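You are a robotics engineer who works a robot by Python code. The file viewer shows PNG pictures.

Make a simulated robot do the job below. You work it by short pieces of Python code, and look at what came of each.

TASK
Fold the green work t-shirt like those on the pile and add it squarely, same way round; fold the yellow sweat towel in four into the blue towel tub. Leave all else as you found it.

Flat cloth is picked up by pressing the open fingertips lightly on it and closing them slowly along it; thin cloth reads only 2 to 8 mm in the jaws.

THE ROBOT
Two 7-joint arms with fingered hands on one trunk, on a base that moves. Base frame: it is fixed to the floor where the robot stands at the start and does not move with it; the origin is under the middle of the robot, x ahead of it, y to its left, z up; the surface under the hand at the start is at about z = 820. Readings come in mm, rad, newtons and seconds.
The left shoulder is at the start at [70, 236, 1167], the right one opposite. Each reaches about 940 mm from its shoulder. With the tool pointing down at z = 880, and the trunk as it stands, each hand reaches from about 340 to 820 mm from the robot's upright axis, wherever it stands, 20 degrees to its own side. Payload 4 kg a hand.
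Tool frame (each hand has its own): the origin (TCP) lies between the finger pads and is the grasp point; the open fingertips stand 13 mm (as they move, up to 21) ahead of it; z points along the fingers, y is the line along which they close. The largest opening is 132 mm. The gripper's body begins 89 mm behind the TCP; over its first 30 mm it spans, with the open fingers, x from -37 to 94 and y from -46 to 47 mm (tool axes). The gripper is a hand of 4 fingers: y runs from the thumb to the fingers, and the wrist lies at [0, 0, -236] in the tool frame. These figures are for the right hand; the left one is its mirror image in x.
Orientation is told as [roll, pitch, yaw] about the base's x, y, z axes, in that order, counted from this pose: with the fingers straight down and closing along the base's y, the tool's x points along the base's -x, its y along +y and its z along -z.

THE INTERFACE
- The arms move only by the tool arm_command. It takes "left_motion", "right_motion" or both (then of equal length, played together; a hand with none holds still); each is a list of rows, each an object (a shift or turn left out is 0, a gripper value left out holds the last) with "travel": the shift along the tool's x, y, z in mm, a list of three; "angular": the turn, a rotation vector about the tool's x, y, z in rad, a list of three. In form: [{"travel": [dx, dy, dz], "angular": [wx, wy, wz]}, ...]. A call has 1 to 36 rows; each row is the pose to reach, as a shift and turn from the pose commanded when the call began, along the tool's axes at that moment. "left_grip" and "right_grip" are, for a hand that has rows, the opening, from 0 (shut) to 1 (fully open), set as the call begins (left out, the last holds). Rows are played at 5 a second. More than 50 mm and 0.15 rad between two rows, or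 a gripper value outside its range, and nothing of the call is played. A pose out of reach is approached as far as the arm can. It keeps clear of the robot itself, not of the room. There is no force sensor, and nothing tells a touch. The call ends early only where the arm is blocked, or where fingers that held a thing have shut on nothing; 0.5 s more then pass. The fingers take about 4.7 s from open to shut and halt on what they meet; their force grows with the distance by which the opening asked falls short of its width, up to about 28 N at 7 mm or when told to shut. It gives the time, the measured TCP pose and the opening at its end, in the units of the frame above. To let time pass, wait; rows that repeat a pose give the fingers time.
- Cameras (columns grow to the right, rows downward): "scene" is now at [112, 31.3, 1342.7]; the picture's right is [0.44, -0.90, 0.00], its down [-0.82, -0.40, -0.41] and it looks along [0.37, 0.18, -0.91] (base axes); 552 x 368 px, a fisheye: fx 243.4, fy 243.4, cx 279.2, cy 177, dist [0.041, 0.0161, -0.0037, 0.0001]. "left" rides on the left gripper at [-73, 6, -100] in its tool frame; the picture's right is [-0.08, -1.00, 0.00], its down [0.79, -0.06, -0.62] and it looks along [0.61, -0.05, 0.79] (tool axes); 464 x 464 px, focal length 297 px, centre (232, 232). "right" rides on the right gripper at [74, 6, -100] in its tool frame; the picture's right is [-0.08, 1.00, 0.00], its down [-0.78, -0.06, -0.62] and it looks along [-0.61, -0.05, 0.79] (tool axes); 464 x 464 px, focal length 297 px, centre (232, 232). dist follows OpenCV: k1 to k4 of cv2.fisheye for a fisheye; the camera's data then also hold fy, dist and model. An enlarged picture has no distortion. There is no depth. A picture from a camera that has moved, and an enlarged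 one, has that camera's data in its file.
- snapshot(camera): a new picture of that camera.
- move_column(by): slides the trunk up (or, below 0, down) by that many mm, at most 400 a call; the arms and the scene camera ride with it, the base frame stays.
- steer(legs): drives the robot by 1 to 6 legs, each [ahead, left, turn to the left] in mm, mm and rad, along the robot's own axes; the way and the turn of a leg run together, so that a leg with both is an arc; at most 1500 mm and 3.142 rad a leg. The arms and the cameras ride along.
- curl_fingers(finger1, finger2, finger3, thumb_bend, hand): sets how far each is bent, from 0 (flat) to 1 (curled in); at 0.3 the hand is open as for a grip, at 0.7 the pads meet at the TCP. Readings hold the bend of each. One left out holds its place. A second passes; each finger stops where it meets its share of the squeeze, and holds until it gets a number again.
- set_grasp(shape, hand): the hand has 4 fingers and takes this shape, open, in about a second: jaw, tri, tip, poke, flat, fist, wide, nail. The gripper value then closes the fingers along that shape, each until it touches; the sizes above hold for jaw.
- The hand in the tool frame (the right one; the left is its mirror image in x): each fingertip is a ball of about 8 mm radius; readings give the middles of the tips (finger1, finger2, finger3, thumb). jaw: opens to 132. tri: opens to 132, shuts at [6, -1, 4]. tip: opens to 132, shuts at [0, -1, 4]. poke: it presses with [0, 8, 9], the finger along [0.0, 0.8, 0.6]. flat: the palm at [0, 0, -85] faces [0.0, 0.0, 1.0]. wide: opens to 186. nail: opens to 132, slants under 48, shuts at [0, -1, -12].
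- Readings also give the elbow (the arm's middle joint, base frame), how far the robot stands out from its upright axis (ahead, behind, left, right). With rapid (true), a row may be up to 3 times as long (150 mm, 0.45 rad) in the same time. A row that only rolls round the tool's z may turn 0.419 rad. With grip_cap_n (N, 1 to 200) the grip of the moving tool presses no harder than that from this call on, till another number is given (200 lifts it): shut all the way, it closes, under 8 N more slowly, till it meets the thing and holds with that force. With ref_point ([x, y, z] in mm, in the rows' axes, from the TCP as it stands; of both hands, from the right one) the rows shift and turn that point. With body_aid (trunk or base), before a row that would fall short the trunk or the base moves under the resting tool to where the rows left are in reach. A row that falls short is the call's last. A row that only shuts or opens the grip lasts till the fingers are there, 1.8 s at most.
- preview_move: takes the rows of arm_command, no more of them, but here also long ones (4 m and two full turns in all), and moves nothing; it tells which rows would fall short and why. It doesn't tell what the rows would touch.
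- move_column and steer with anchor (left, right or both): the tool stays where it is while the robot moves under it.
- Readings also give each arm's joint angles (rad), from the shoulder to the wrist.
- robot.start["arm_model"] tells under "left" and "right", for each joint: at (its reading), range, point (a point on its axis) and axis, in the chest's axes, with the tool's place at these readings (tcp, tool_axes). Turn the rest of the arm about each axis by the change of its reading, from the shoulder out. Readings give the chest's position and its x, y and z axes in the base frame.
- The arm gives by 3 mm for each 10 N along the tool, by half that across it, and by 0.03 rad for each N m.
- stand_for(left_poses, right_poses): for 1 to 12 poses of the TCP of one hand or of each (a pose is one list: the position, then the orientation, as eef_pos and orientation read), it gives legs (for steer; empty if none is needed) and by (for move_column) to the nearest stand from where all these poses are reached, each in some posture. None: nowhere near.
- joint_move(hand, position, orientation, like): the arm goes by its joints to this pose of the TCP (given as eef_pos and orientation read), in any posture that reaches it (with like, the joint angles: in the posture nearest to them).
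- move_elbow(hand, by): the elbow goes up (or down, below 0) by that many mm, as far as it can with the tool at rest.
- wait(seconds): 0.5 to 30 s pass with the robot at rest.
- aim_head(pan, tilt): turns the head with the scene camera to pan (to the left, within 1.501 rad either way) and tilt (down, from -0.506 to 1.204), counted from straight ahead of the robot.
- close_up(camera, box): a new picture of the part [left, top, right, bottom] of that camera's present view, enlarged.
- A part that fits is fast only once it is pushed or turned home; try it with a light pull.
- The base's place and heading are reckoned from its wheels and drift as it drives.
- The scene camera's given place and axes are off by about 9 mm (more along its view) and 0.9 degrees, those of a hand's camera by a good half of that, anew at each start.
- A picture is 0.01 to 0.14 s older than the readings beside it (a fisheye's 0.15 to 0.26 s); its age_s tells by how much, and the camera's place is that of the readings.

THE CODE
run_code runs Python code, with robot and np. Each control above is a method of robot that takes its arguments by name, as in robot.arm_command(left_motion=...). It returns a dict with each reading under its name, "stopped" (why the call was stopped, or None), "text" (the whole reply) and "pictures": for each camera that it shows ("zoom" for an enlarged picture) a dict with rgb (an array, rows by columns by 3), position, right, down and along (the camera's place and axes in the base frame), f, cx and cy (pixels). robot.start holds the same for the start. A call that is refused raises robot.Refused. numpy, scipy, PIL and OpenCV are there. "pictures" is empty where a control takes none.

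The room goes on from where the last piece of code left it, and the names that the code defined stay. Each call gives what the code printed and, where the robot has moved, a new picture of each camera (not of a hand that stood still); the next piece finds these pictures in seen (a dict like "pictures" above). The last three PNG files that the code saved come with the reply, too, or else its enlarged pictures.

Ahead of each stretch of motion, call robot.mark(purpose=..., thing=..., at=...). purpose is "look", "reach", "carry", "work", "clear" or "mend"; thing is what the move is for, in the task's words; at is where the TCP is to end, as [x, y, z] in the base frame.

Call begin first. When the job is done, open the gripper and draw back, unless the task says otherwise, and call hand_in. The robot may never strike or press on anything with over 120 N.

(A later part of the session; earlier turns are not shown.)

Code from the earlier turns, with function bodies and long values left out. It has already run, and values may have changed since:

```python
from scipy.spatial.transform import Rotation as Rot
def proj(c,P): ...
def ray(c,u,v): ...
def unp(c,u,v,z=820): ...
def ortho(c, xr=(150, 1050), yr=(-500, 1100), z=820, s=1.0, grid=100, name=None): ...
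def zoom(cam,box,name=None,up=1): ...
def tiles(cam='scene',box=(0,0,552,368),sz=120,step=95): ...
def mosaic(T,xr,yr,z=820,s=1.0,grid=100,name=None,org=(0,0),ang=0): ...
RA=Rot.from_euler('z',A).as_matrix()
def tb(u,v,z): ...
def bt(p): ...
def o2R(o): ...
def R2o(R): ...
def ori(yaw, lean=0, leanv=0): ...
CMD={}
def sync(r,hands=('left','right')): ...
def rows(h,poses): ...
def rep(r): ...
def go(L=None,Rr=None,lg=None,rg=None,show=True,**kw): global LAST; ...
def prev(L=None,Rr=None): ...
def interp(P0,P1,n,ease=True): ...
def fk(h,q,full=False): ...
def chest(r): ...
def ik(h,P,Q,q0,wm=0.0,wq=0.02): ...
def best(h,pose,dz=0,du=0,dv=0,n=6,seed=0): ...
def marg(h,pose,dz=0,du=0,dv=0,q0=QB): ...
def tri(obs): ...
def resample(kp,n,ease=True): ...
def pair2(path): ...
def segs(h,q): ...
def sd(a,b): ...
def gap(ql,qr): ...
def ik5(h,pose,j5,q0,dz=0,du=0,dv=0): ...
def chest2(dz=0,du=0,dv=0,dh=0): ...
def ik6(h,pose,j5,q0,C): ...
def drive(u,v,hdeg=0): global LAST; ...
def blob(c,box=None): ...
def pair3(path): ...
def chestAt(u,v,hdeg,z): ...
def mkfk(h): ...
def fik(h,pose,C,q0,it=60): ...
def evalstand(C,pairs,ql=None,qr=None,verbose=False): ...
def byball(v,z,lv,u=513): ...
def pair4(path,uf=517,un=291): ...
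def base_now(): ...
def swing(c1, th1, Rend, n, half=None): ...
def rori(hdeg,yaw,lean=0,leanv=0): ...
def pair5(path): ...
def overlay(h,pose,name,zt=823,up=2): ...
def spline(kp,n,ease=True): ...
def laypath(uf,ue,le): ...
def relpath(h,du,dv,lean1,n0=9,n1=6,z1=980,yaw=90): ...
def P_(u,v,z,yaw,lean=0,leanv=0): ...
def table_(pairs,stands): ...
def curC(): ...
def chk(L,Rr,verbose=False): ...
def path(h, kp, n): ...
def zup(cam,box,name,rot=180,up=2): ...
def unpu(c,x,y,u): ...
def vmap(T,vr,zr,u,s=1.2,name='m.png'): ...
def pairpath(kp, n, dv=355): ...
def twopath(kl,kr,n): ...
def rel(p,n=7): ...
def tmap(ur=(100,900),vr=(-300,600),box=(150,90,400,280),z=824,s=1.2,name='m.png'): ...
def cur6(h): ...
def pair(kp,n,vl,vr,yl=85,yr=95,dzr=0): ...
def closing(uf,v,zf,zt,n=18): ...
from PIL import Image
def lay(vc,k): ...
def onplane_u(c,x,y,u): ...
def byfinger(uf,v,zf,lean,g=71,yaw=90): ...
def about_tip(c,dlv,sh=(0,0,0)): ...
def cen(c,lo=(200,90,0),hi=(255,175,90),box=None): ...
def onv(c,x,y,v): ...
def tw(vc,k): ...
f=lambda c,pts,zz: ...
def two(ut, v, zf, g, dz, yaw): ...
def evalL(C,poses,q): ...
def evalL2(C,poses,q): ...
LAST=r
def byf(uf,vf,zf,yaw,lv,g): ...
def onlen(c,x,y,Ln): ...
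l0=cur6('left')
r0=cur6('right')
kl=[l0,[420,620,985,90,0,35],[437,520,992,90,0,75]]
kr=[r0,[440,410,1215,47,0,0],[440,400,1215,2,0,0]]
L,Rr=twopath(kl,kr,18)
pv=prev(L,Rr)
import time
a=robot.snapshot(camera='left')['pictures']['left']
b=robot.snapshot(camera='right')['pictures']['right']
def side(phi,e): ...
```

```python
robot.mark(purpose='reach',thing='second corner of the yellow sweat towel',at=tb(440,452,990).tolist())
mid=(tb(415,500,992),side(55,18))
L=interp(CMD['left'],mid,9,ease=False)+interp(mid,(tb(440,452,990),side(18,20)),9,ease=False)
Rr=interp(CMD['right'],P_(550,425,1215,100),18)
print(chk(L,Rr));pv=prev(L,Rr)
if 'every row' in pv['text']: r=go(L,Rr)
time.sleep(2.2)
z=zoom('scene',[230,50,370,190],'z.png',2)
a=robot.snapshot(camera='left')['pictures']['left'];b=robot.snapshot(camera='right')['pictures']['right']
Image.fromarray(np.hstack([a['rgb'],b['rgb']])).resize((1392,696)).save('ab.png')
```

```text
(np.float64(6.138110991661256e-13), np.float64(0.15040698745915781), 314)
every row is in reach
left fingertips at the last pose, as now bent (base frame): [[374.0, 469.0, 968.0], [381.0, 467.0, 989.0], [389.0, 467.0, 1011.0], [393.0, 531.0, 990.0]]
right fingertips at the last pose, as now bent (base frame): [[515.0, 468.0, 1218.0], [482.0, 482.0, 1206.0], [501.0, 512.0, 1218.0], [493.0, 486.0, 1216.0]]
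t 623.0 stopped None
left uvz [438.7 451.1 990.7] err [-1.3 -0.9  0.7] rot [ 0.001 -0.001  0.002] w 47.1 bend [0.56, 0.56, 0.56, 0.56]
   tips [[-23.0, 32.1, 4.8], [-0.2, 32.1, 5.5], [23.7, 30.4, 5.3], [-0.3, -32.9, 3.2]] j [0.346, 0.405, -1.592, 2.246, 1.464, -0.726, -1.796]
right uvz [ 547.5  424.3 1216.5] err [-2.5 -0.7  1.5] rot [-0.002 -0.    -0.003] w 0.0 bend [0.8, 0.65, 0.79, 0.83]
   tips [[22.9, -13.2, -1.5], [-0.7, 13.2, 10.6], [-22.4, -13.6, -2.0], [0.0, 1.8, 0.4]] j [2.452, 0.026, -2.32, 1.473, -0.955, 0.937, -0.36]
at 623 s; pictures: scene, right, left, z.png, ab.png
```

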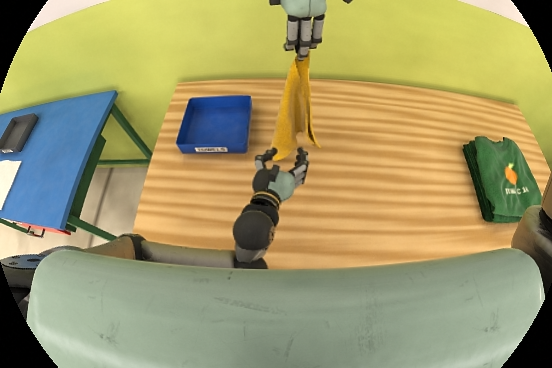

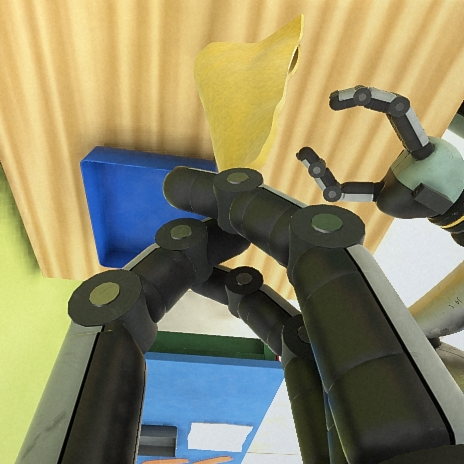

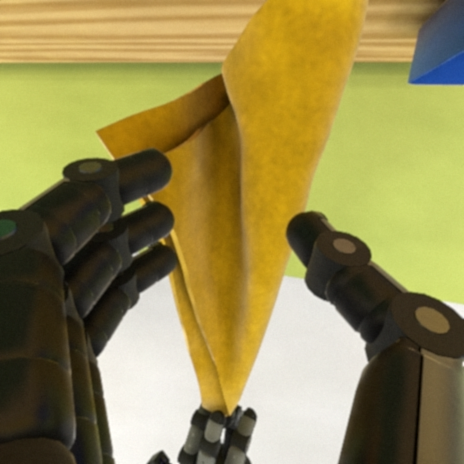

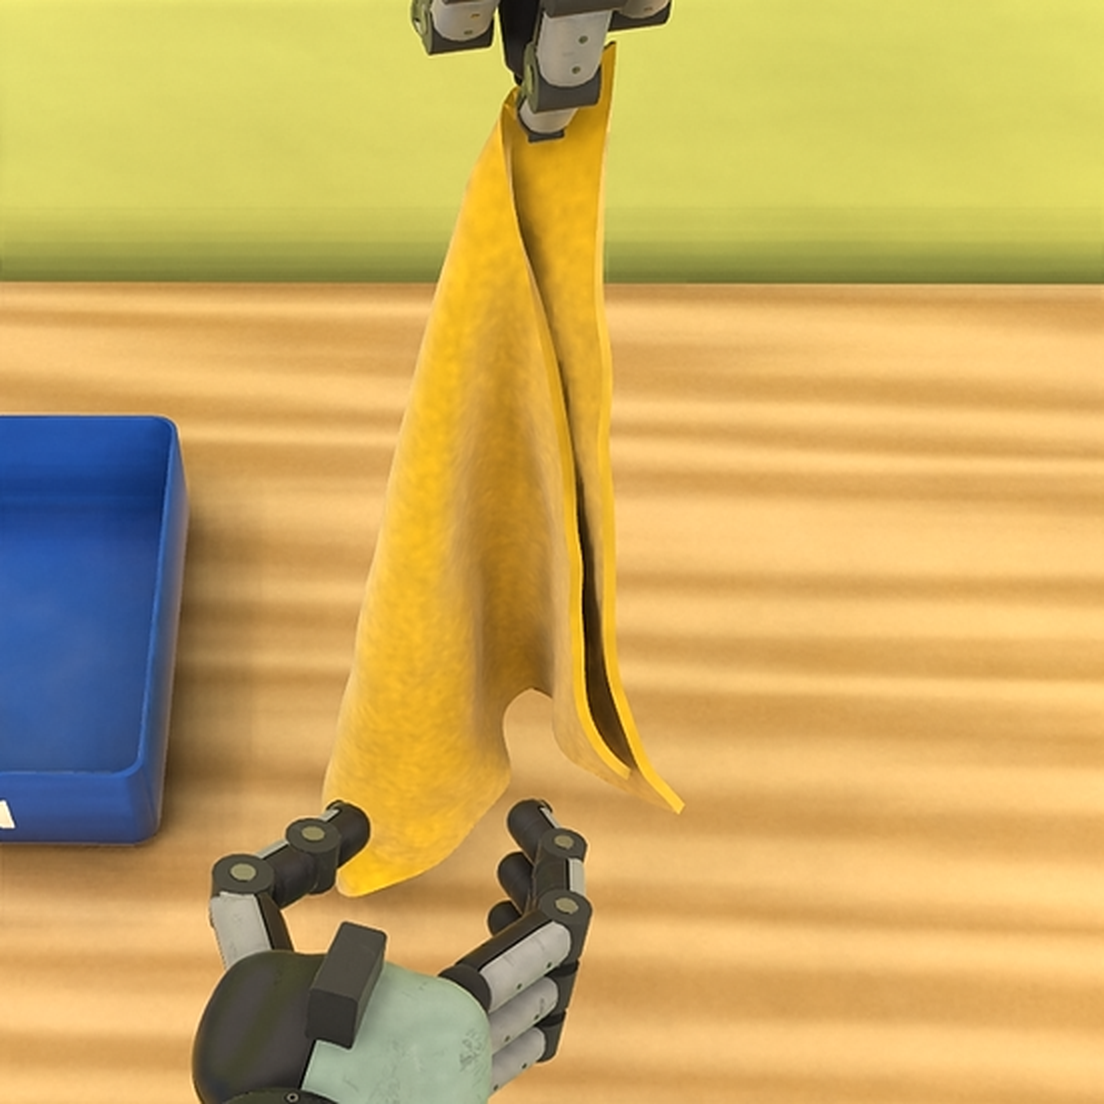

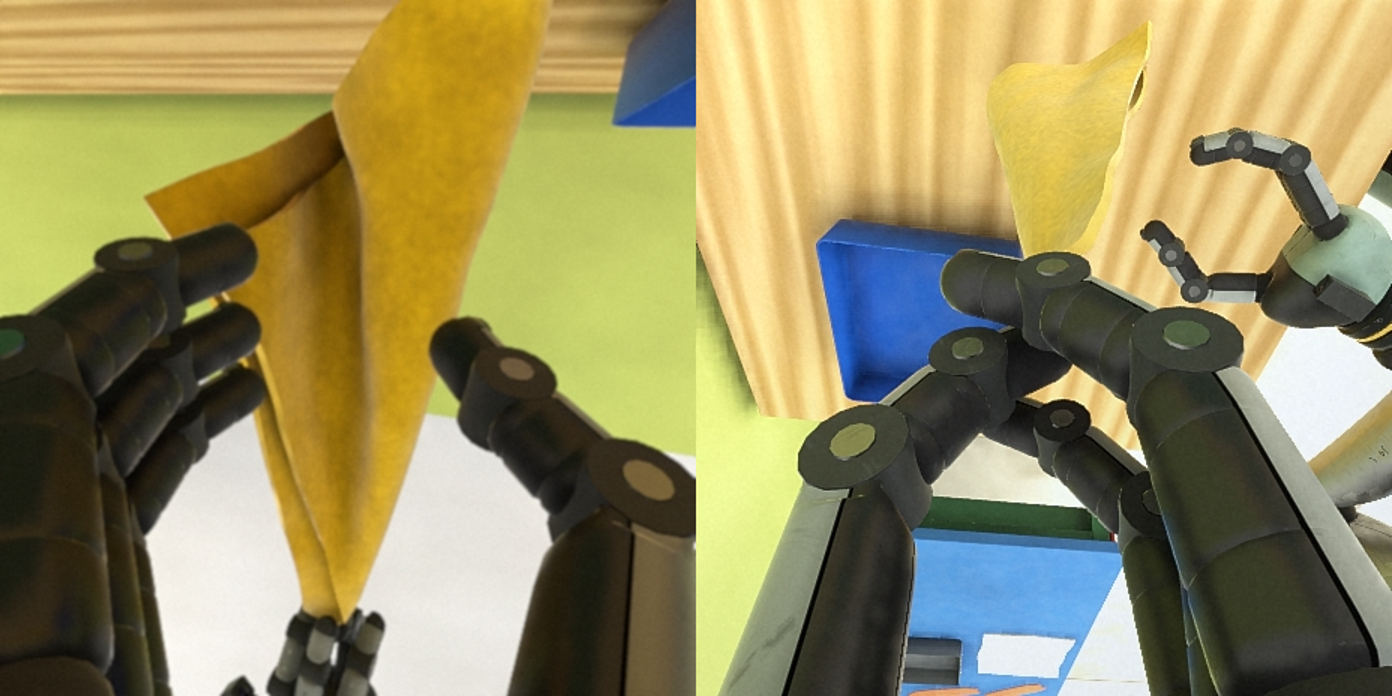

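```python
zl=zoom('left',[70,40,250,260],'zl.png',2.2);zr=zoom('right',[220,0,330,110],'zr.png',2);z2=zoom('scene',[290,115,330,155],'z2.png',2)
print('outer corner',tri([(z,683/2,808/2),(a,97,132),(b,303,13)]),tri([(a,97,132),(b,303,13)]))
```

```text
outer corner (array([478.4, 350.2, 954.6]), [[-9.1, -9.8], [-5.6, -7.6], [6.6, -5.2]]) (array([483. , 352.9, 958.4]), [[4.3, -0.2], [2.0, -2.2]])
at 623 s; pictures: zl.png, zr.png, z2.png
```

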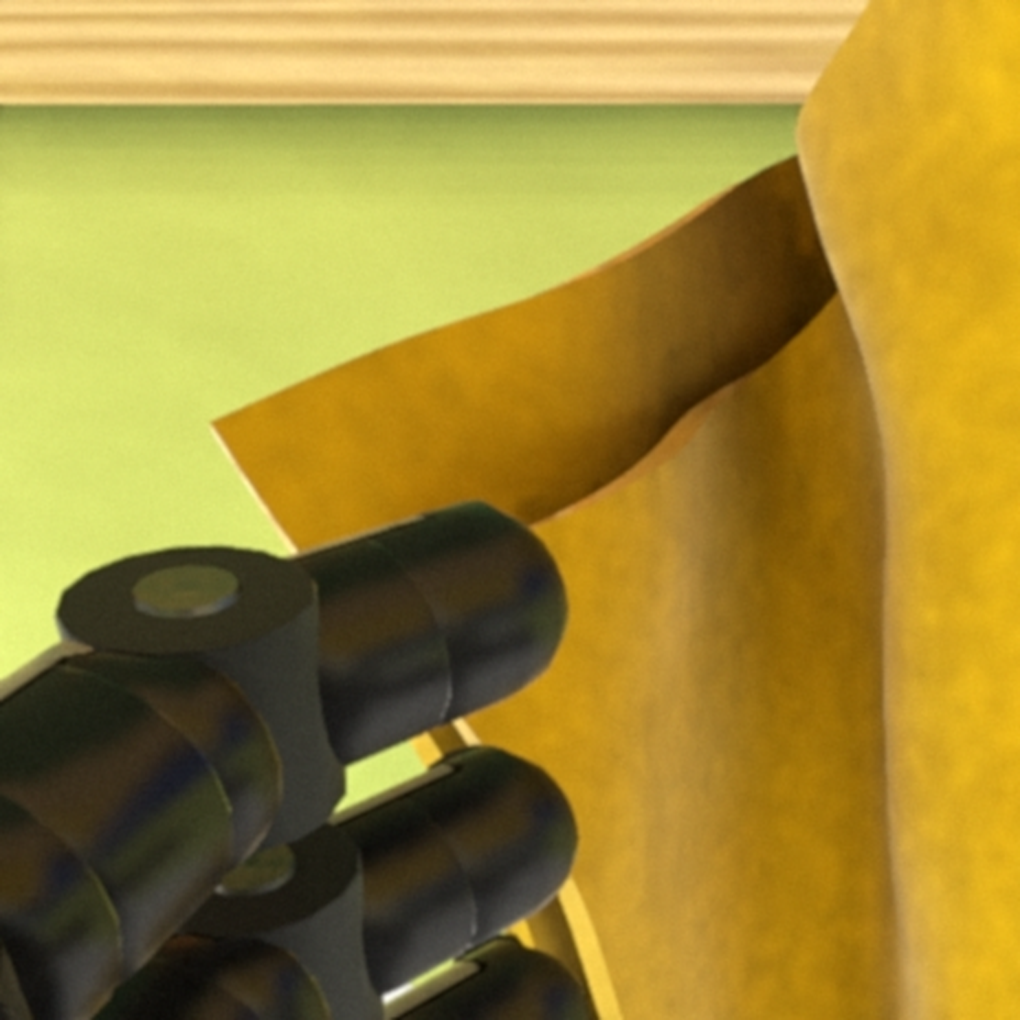

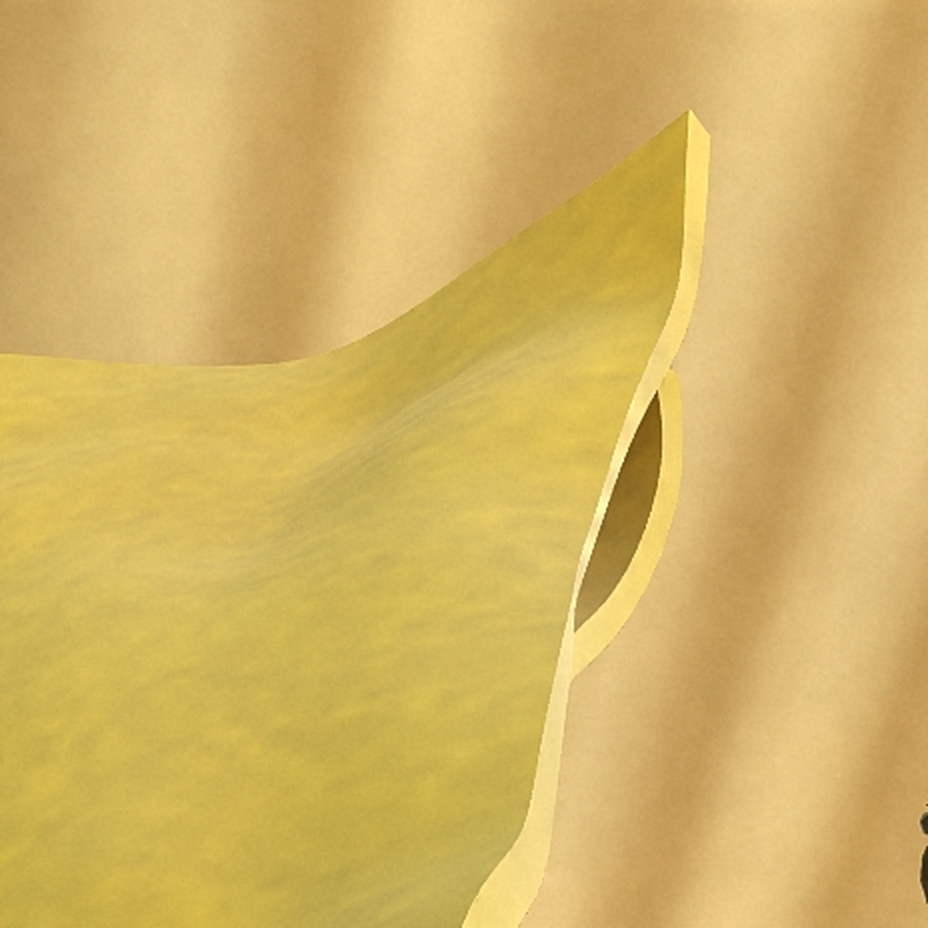

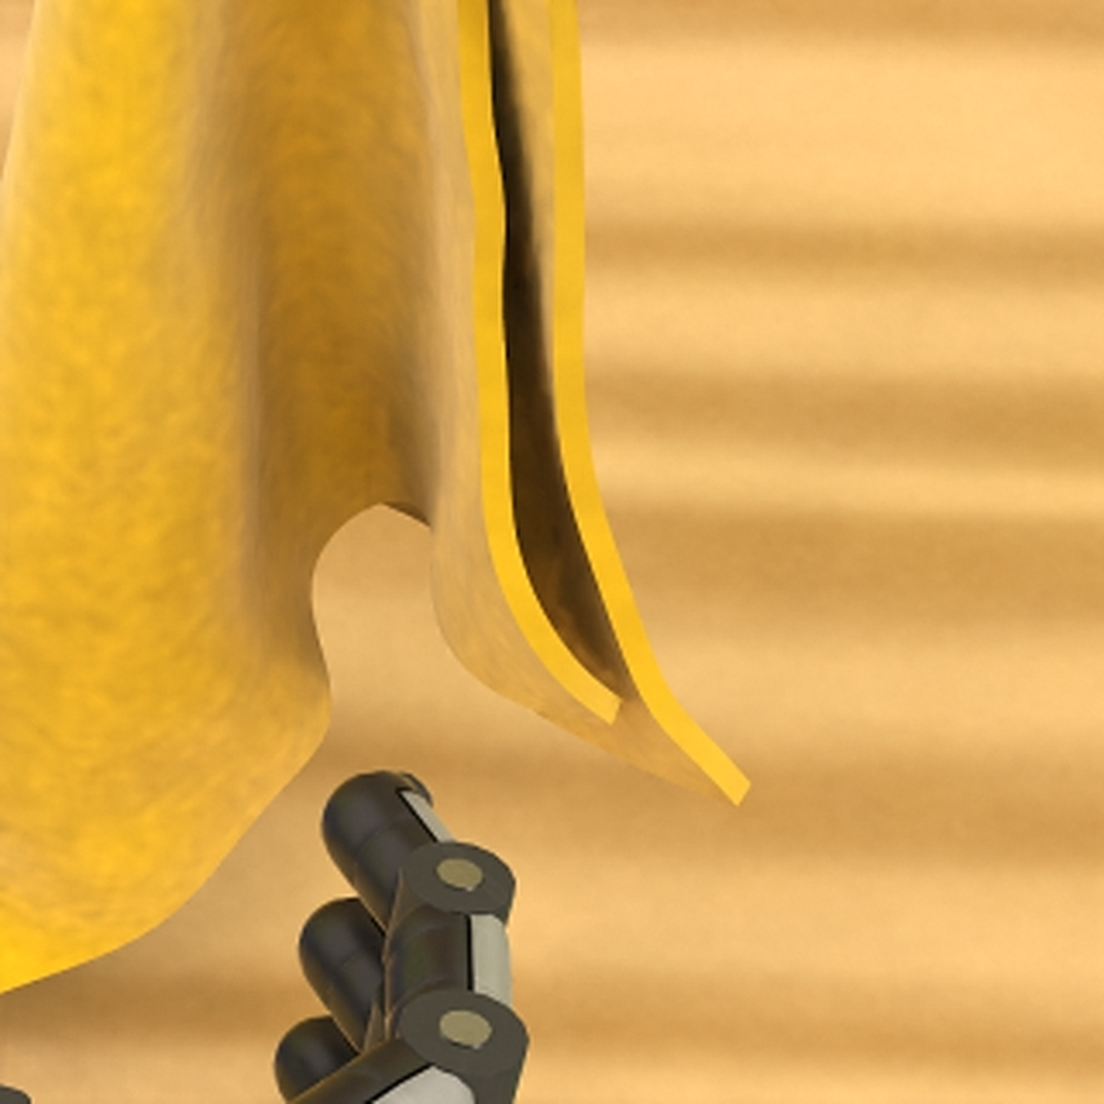

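```python
robot.mark(purpose='reach',thing='second corner of the yellow sweat towel',at=tb(495,369,964).tolist())
Rs=side(5,15)
mid=(tb(445,376,975),Rs);end=(tb(495,369,964),Rs)
L=interp(CMD['left'],mid,6)+interp(mid,end,5)
print(chk(L,[CMD['right']]*11));pv=prev(L,None)
if 'every row' in pv['text']: r=go(L,None)
time.sleep(1)
zl=zoom('left',[110,110,350,350],'zl.png',2.2);zr=zoom('right',[220,0,370,150],'zr.png',2);z2=zoom('scene',[285,115,340,170],'z2.png',2)
```

```text
(np.float64(4.2333858336949147e-13), np.float64(0.2785990781593868), 315)
every row is in reach
left fingertips at the last pose, as now bent (base frame): [[447.0, 392.0, 942.0], [453.0, 392.0, 964.0], [459.0, 393.0, 986.0], [450.0, 457.0, 964.0]]
t 626.7 stopped None
left uvz [494.  368.7 965.1] err [-1.  -0.3  1.1] rot [-0.    -0.002  0.002] w 47.1 bend [0.56, 0.56, 0.56, 0.56]
   tips [[-23.0, 32.1, 4.8], [-0.2, 32.1, 5.5], [23.7, 30.4, 5.3], [-0.3, -32.9, 3.2]] j [0.016, -0.082, -1.164, 1.772, 1.183, -0.36, -1.848]
right uvz [ 547.8  423.7 1216.6] err [-2.2 -1.3  1.6] rot [-0.002 -0.    -0.003] w 0.0 bend [0.8, 0.65, 0.79, 0.83]
   tips [[22.9, -13.2, -1.5], [-0.7, 13.2, 10.6], [-22.4, -13.6, -2.0], [-0.2, 0.7, 0.4]] j [2.452, 0.026, -2.321, 1.471, -0.955, 0.941, -0.361]
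at 627 s; pictures: scene, left, zl.png, zr.png, z2.png
```

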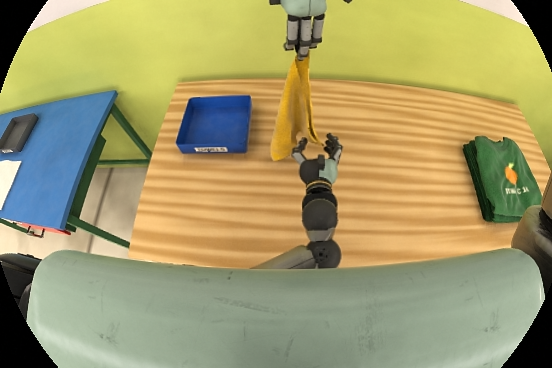

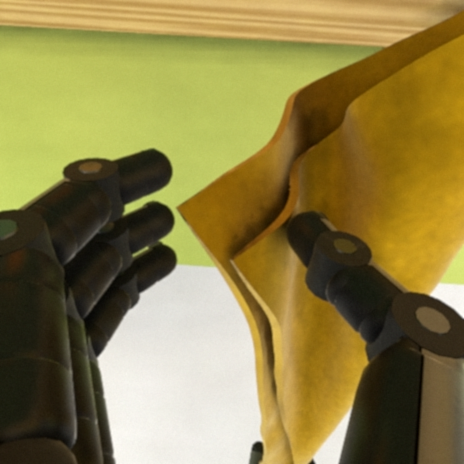

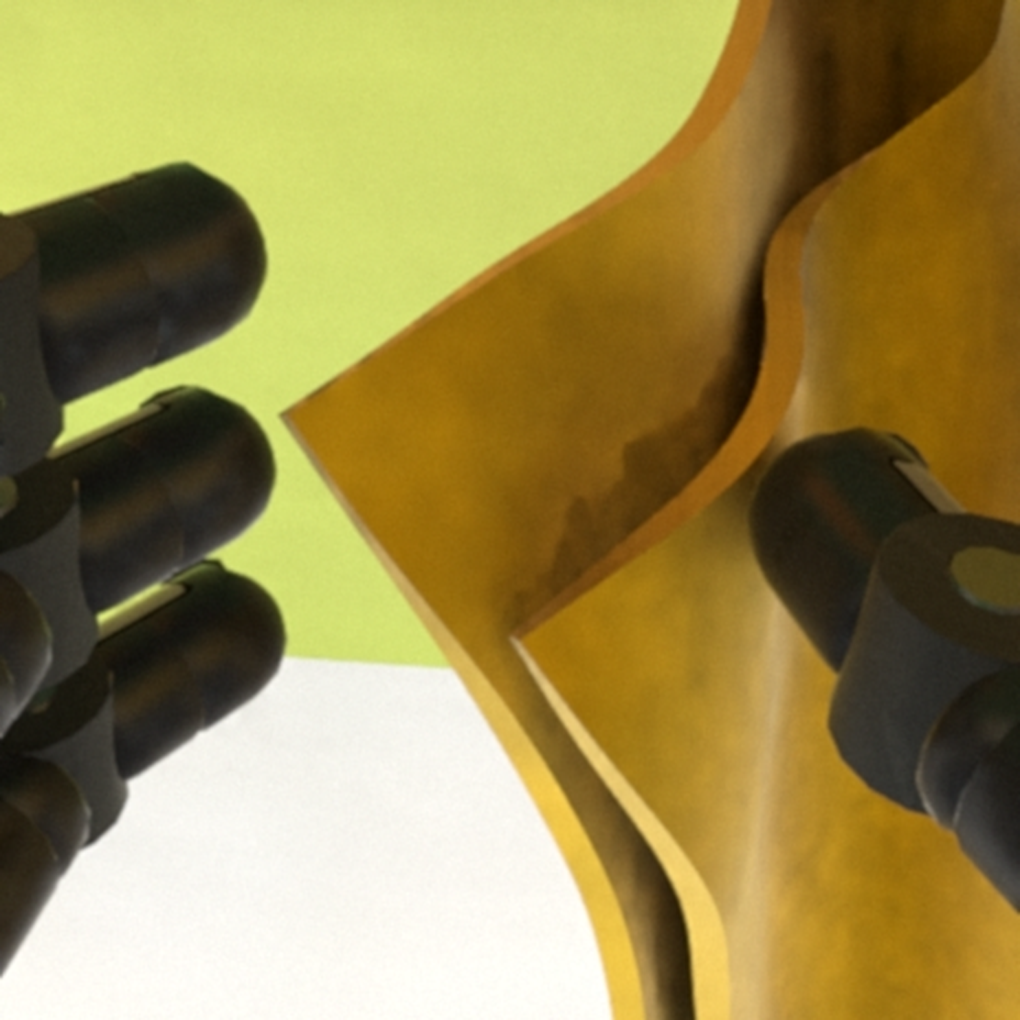

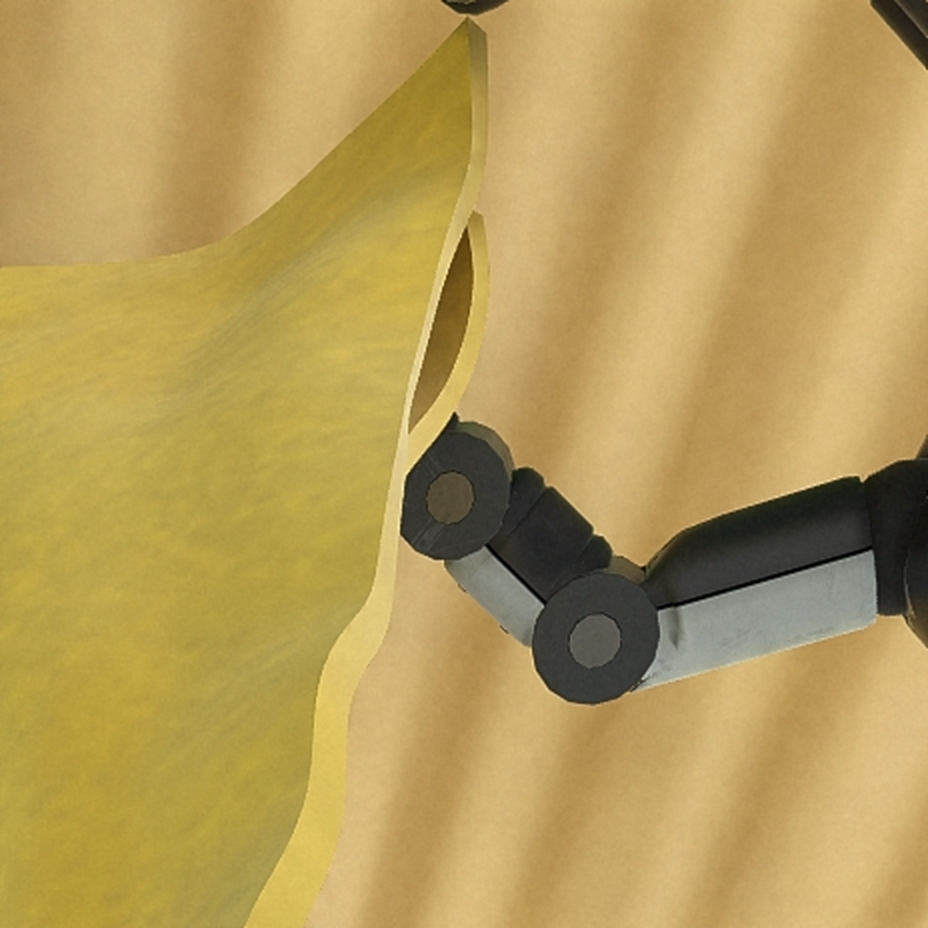

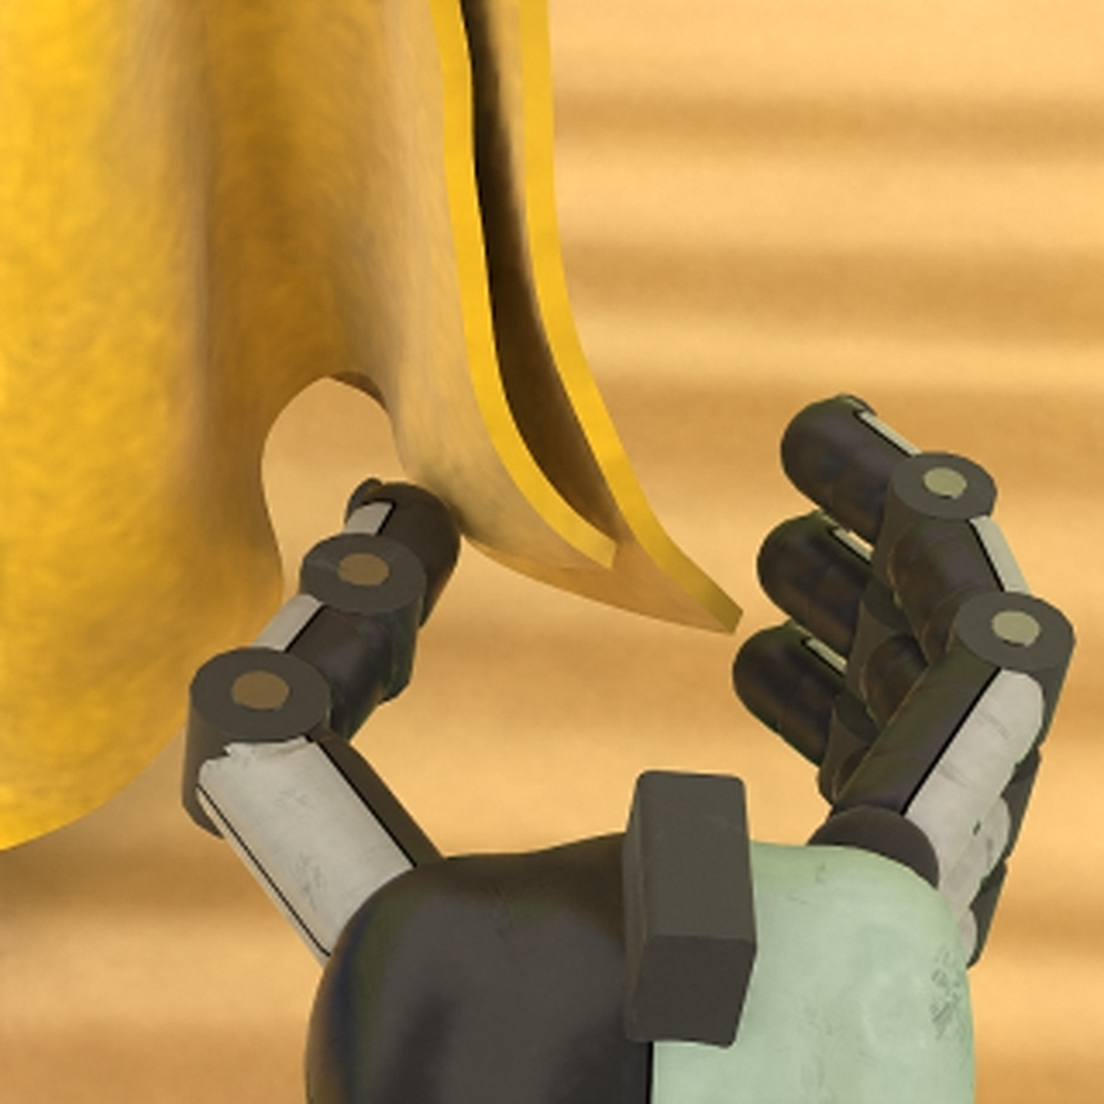

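```python
pL=np.array(LAST['left_eef_pos']);RL=o2R(LAST['left_orientation']);T=np.array(LAST['left_fingertips'])
W=pL+T@RL.T
print('scene proj',(proj(z2,W)*2).round(0).tolist());print('left proj',(proj(zl,W)*2.2).round(0).tolist())
obs_s=np.array([[768,668],[793,555],[818,440],[418,522]])/2;obs_l=np.array([[200,228],[213,450],[228,620],[818,497]])/2.2
ds=(proj(z2,W)-obs_s).mean(0);dl=(proj(zl,W)-obs_l).mean(0);print(ds,dl)
def intool(ps,pl):
    P,res=tri([(z2,ps[0]/2+ds[0],ps[1]/2+ds[1]),(zl,pl[0]/2.2+dl[0],pl[1]/2.2+dl[1])]);return (RL.T@(tb(*P)-pL)).round(1),P,res
print('outer',intool((738,622),(285,415)));print('inner',intool((615,555),(515,640)))
print('outer side bend',intool((645,515),(470,672)));print('bottom edge',intool((560,585),(560,222)),intool((480,545),(680,135)))
```

```text
scene proj [[716.0, 602.0], [738.0, 488.0], [751.0, 366.0], [325.0, 476.0]]
left proj [[190.0, 228.0], [210.0, 435.0], [241.0, 614.0], [852.0, 488.0]]
[-33.2071838  -31.66367435] [ 3.86260749 -3.40991775]
outer (array([-9.1, 22.5, -1.8]), array([488. , 346.6, 956.8]), [[-0.1, -0.2], [-0.1, 0.0]])
inner (array([  9.7,   0.2, -10.2]), array([486.6, 369.1, 977.1]), [[-1.4, -0.2], [-1.9, 0.1]])
outer side bend (array([16.2,  4.1, -8.3]), array([489.8, 364.9, 982.9]), [[-1.1, -0.2], [-1.4, 0.1]])
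bottom edge (array([-20.5,  -3.2,  19.2]), array([507.5, 370.7, 940.4]), [[2.0, -0.3], [3.1, -0.2]]) (array([-24.8, -15.9,  33.9]), array([521.6, 382.3, 932.4]), [[1.2, -0.4], [1.8, -0.2]])
at 627 s; pictures: none, as the robot has not moved
```

```python
e1=np.array([25,-18.5,-6.5]);e1/=np.linalg.norm(e1);e2=np.array([-11.5,-25.5,21.]);e2/=np.linalg.norm(e2);nn=-np.cross(e1,e2);nn/=np.linalg.norm(nn)
Pp=pL+RL@(np.array([-9.1,22.5,-1.8])+14*e1+17*e2);nW=RL@nn;print(bt(Pp).round(1),(RA.T@nW).round(2))
for phi in(5,-5,-15):
  for e in(15,30,45):
    o=[]
    for roll in(-30,-45):
        R=side(phi,e)@Rot.from_euler('z',roll,degrees=True).as_matrix()
        P=(Pp-R@np.array([0,-1,4.]),R);Lq=interp(CMD['left'],P,5)
        o.append((roll,round(np.degrees(np.arccos(R[:,1]@nW))),np.round(chk(Lq,[CMD['right']]*5),2).tolist()))
    print(phi,e,o)
```

```text
[498.2 366.4 960.1] [ 0.83 -0.48  0.29]
5 15 [(-30, 53, [0.0, 0.29, 321.0]), (-45, 50, [0.0, 0.29, 321.0])]
5 30 [(-30, 46, [0.0, 0.16, 302.0]), (-45, 40, [0.0, 0.16, 302.0])]
5 45 [(-30, 41, [29.2, 0.0, 268.0]), (-45, 30, [29.33, 0.0, 268.0])]
-5 15 [(-30, 44, [0.0, 0.12, 321.0]), (-45, 43, [0.0, 0.12, 322.0])]
-5 30 [(-30, 37, [0.0, 0.01, 292.0]), (-45, 33, [0.0, 0.01, 292.0])]
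-5 45 [(-30, 31, [38.87, 0.0, 290.0]), (-45, 23, [42.89, 0.0, 290.0])]
-15 15 [(-30, 36, [19.64, 0.0, 321.0]), (-45, 37, [19.5, 0.0, 322.0])]
-15 30 [(-30, 28, [23.85, 0.0, 302.0]), (-45, 27, [25.02, 0.0, 303.0])]
-15 45 [(-30, 22, [19.5, 0.0, 295.0]), (-45, 16, [22.71, 0.0, 298.0])]
at 627 s; pictures: none, as the robot has not moved
```

```python
R=side(3,29)@Rot.from_euler('z',-45,degrees=True).as_matrix()
P=(Pp-R@np.array([0,-1,4.]),R);L=interp(CMD['left'],P,9)
pv=prev(L,None)
if 'every row' in pv['text']: r=go(L,None)
zl=zoom('left',[110,110,350,350],'zl.png',2.2);z2=zoom('scene',[285,115,340,170],'z2.png',2)
```

```text
left hand would fall short: row 6, 7, 8, 9 (row 6: the arm would meet the robot's body; short by 0.0 mm and 0.105 rad; another posture of the arm reaches the last pose; with body_aid the robot looks for a place from which the rows are in reach)
left fingertips at the last pose, as now bent (base frame): [[458.0, 382.0, 967.0], [465.0, 399.0, 981.0], [471.0, 417.0, 995.0], [439.0, 443.0, 941.0]]
at 627 s; pictures: scene, zl.png, z2.png
```

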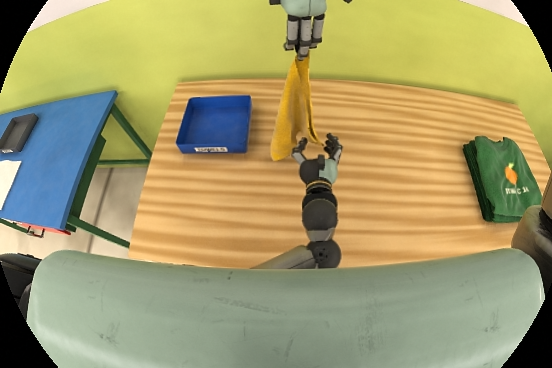

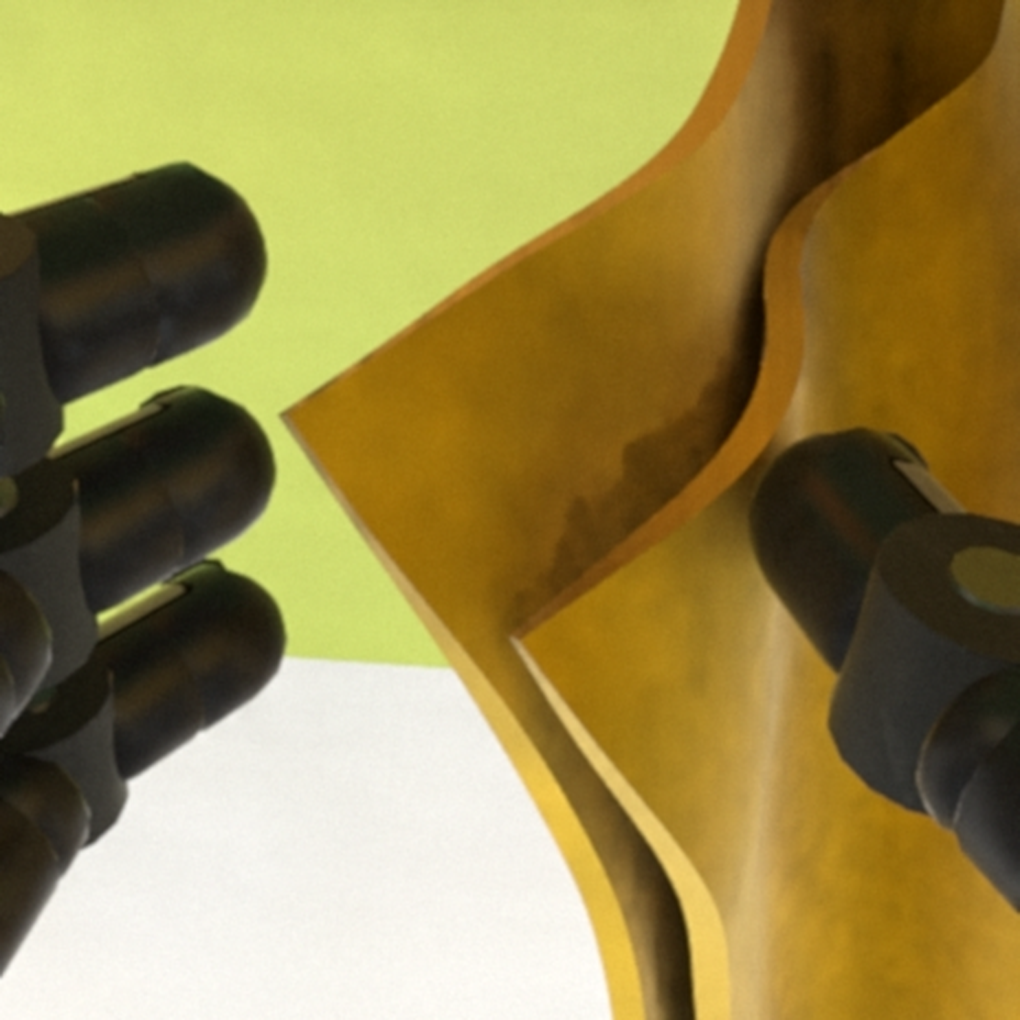

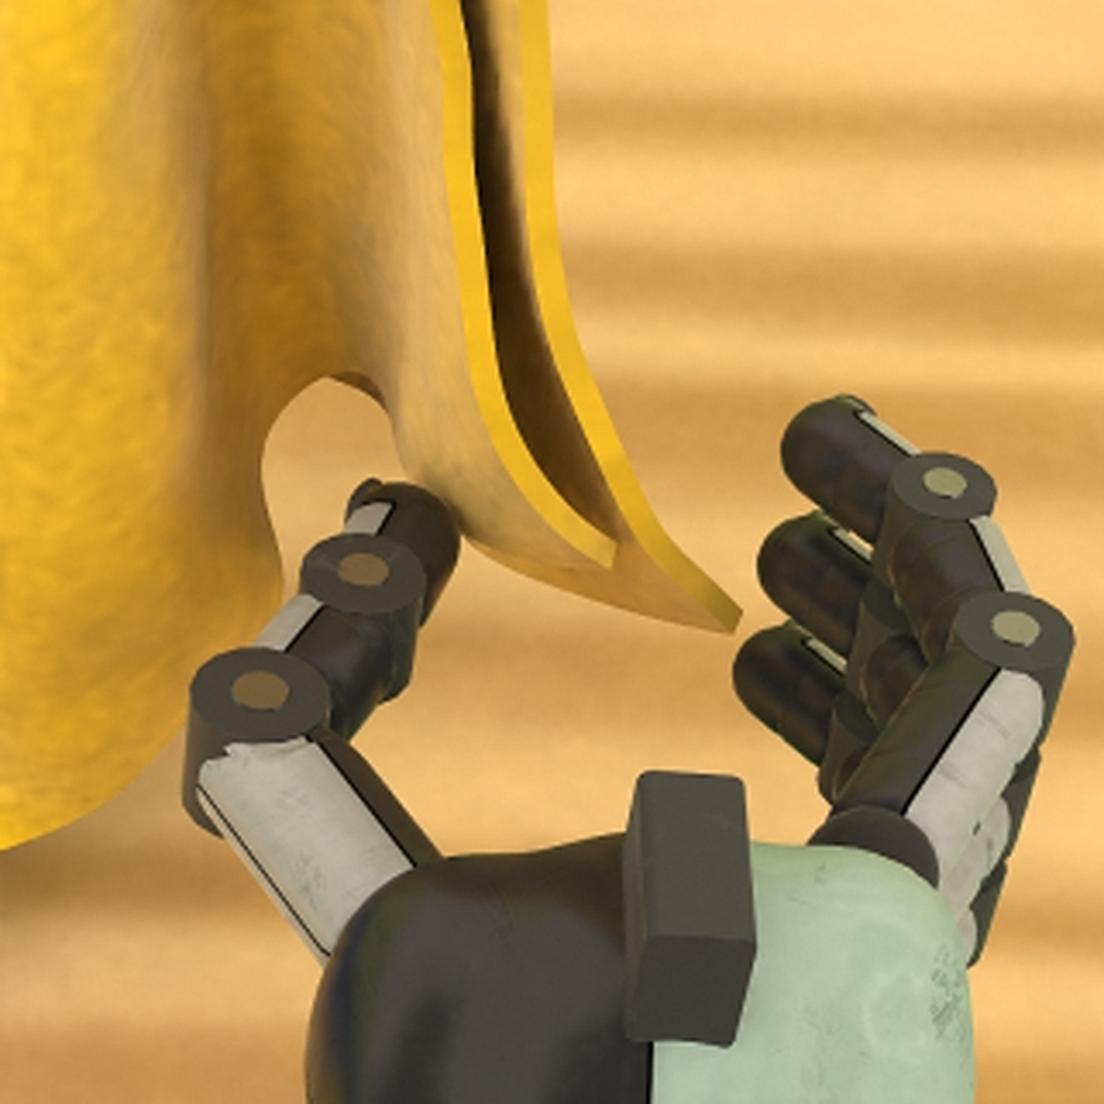

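```python
import io,contextlib
for phi,e in[(5,20),(0,15),(8,28),(12,35),(0,8),(-5,5),(10,24)]:
    R=side(phi,e)@Rot.from_euler('z',-42,degrees=True).as_matrix()
    P=(Pp-R@np.array([0,-1,4.]),R);L=interp(CMD['left'],P,9)
    with contextlib.redirect_stdout(io.StringIO()): pv=prev(L,None)
    print(phi,e,round(np.degrees(np.arccos(R[:,1]@nW))),pv['text'][:110].replace('\n',' '))
```

```text
5 20 47 every row is in reach left fingertips at the last pose, as now bent (base frame): [[455.0, 382.0, 966.0], [460
0 15 47 every row is in reach left fingertips at the last pose, as now bent (base frame): [[458.0, 382.0, 966.0], [460
8 28 44 every row is in reach left fingertips at the last pose, as now bent (base frame): [[453.0, 382.0, 965.0], [462
12 35 43 every row is in reach left fingertips at the last pose, as now bent (base frame): [[451.0, 382.0, 965.0], [462
0 8 52 every row is in reach left fingertips at the last pose, as now bent (base frame): [[457.0, 382.0, 966.0], [458
-5 5 50 left hand would fall short: row 7, 8, 9 (row 7: the arm would meet the robot's body; short by 1.0 mm and 0.087
10 24 49 every row is in reach left fingertips at the last pose, as now bent (base frame): [[452.0, 382.0, 966.0], [459
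at 627 s; pictures: scene
```

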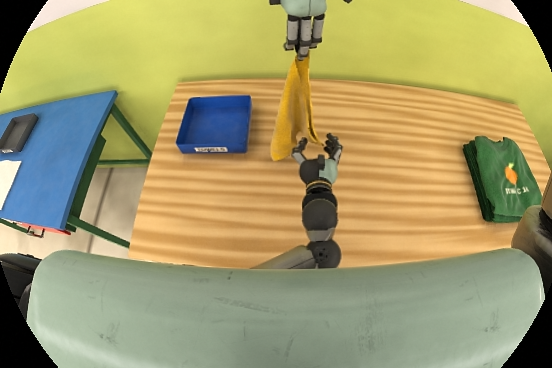

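```python
R=side(10,32)@Rot.from_euler('z',-45,degrees=True).as_matrix()
P=(Pp-R@np.array([0,-1,4.]),R);L=interp(CMD['left'],P,9)
pv=prev(L,None)
if 'every row' in pv['text']: r=go(L,None)
zl=zoom('left',[110,110,350,350],'zl.png',2.2);z2=zoom('scene',[285,115,340,170],'z2.png',2)
```

```text
every row is in reach
left fingertips at the last pose, as now bent (base frame): [[453.0, 382.0, 967.0], [463.0, 398.0, 981.0], [472.0, 414.0, 994.0], [440.0, 445.0, 942.0]]
t 629.7 stopped None
left uvz [494.  365.6 963.9] err [-1.1 -0.6  1.1] rot [-0.003  0.001  0.   ] w 47.1 bend [0.56, 0.56, 0.56, 0.56]
   tips [[-23.0, 32.1, 4.8], [-0.2, 32.1, 5.5], [23.7, 30.4, 5.3], [-0.3, -32.9, 3.2]] j [0.143, -0.113, -1.154, 1.874, 1.353, -0.82, -1.297]
right uvz [ 547.8  423.7 1216.5] err [-2.2 -1.3  1.5] rot [-0.002 -0.    -0.003] w 0.0 bend [0.8, 0.65, 0.79, 0.83]
   tips [[22.9, -13.2, -1.5], [-0.7, 13.2, 10.6], [-22.4, -13.6, -2.0], [0.5, 2.2, 0.0]] j [2.452, 0.026, -2.32, 1.473, -0.955, 0.939, -0.36]
at 630 s; pictures: scene, left, zl.png, z2.png
```

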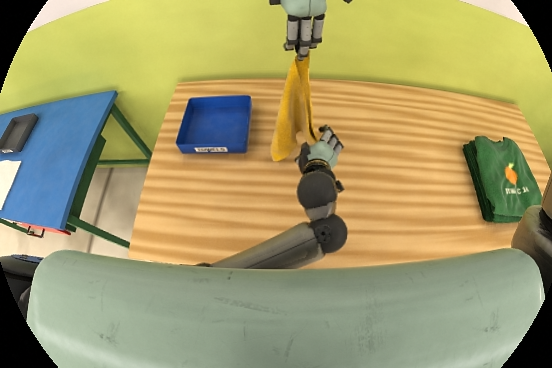

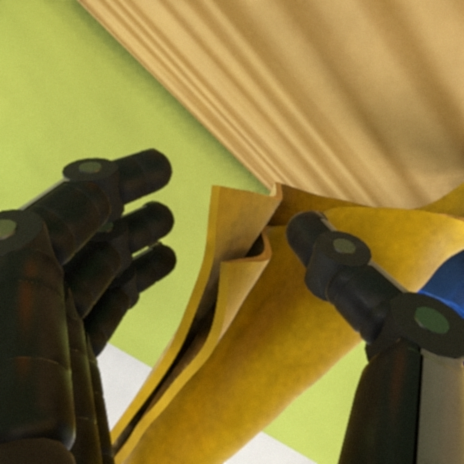

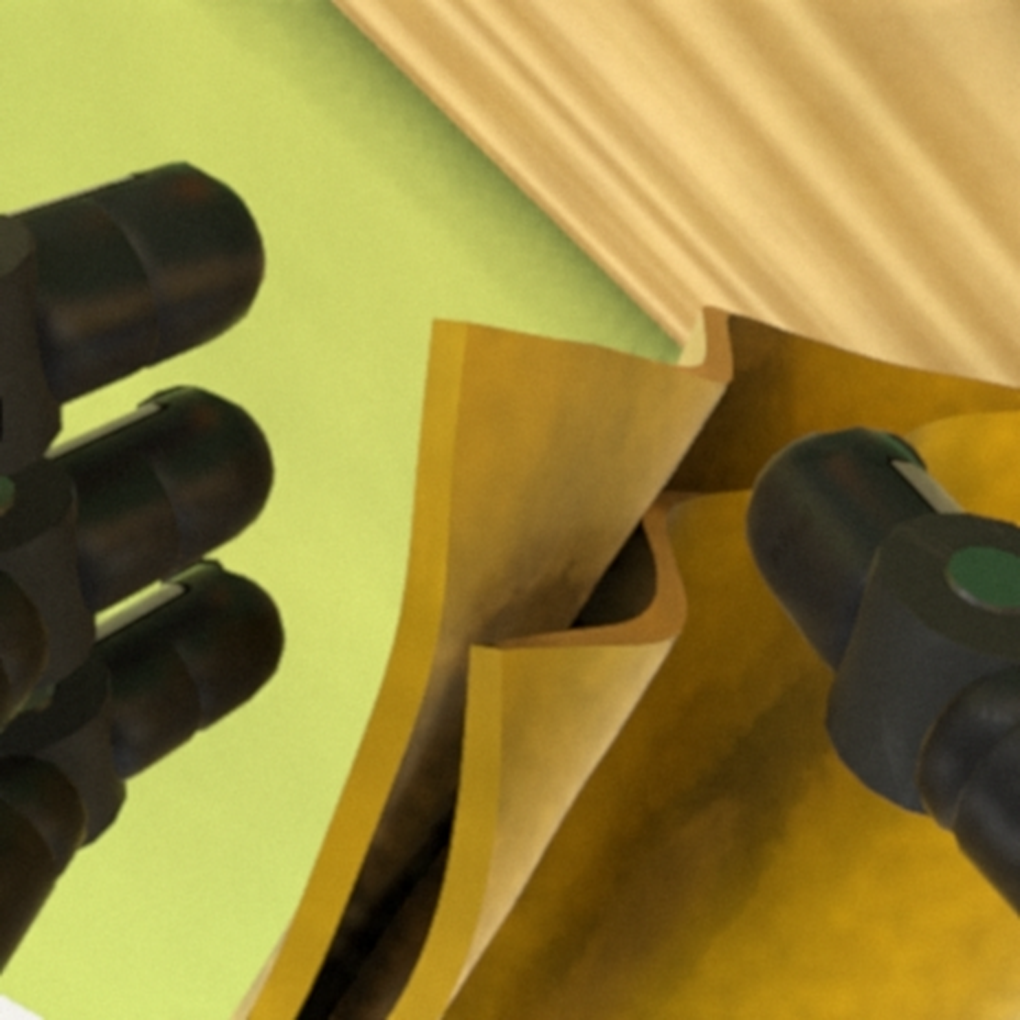

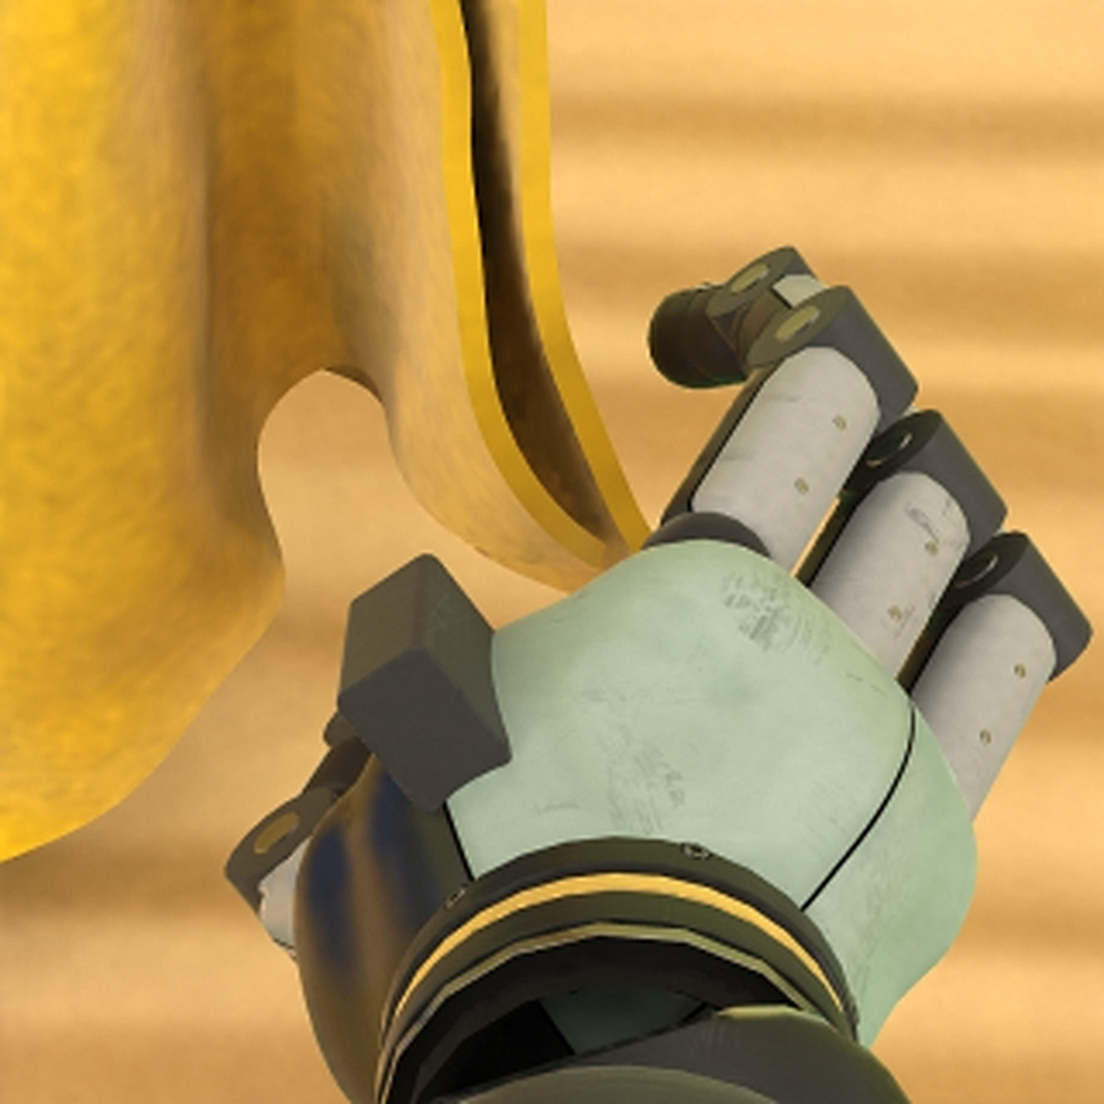

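```python
for h in ('left','right'):
    print(h, bt(CMD[h][0]).round(1), np.round(CMD[h][1],3))
from PIL import Image
ims=[]
for c in ('scene','left','right'):
    r=robot.snapshot(camera=c)
    seen[c]=r['pictures'][c]
    Image.fromarray(r['pictures'][c]['rgb']).resize((r['pictures'][c]['rgb'].shape[1]*2,r['pictures'][c]['rgb'].shape[0]*2),Image.LANCZOS).save(f'{c}_now.png')
print(r['text'][:2500])
```

```text
left [495.1 366.2 962.8] [[ 0.415  0.333  0.847]
 [ 0.684 -0.728 -0.049]
 [ 0.6    0.6   -0.53 ]]
right [ 550.  425. 1215.] [[ 0.287 -0.958  0.   ]
 [-0.958 -0.287  0.   ]
 [ 0.     0.    -1.   ]]
taken
at 630 s; pictures: scene_now.png, left_now.png, right_now.png
```

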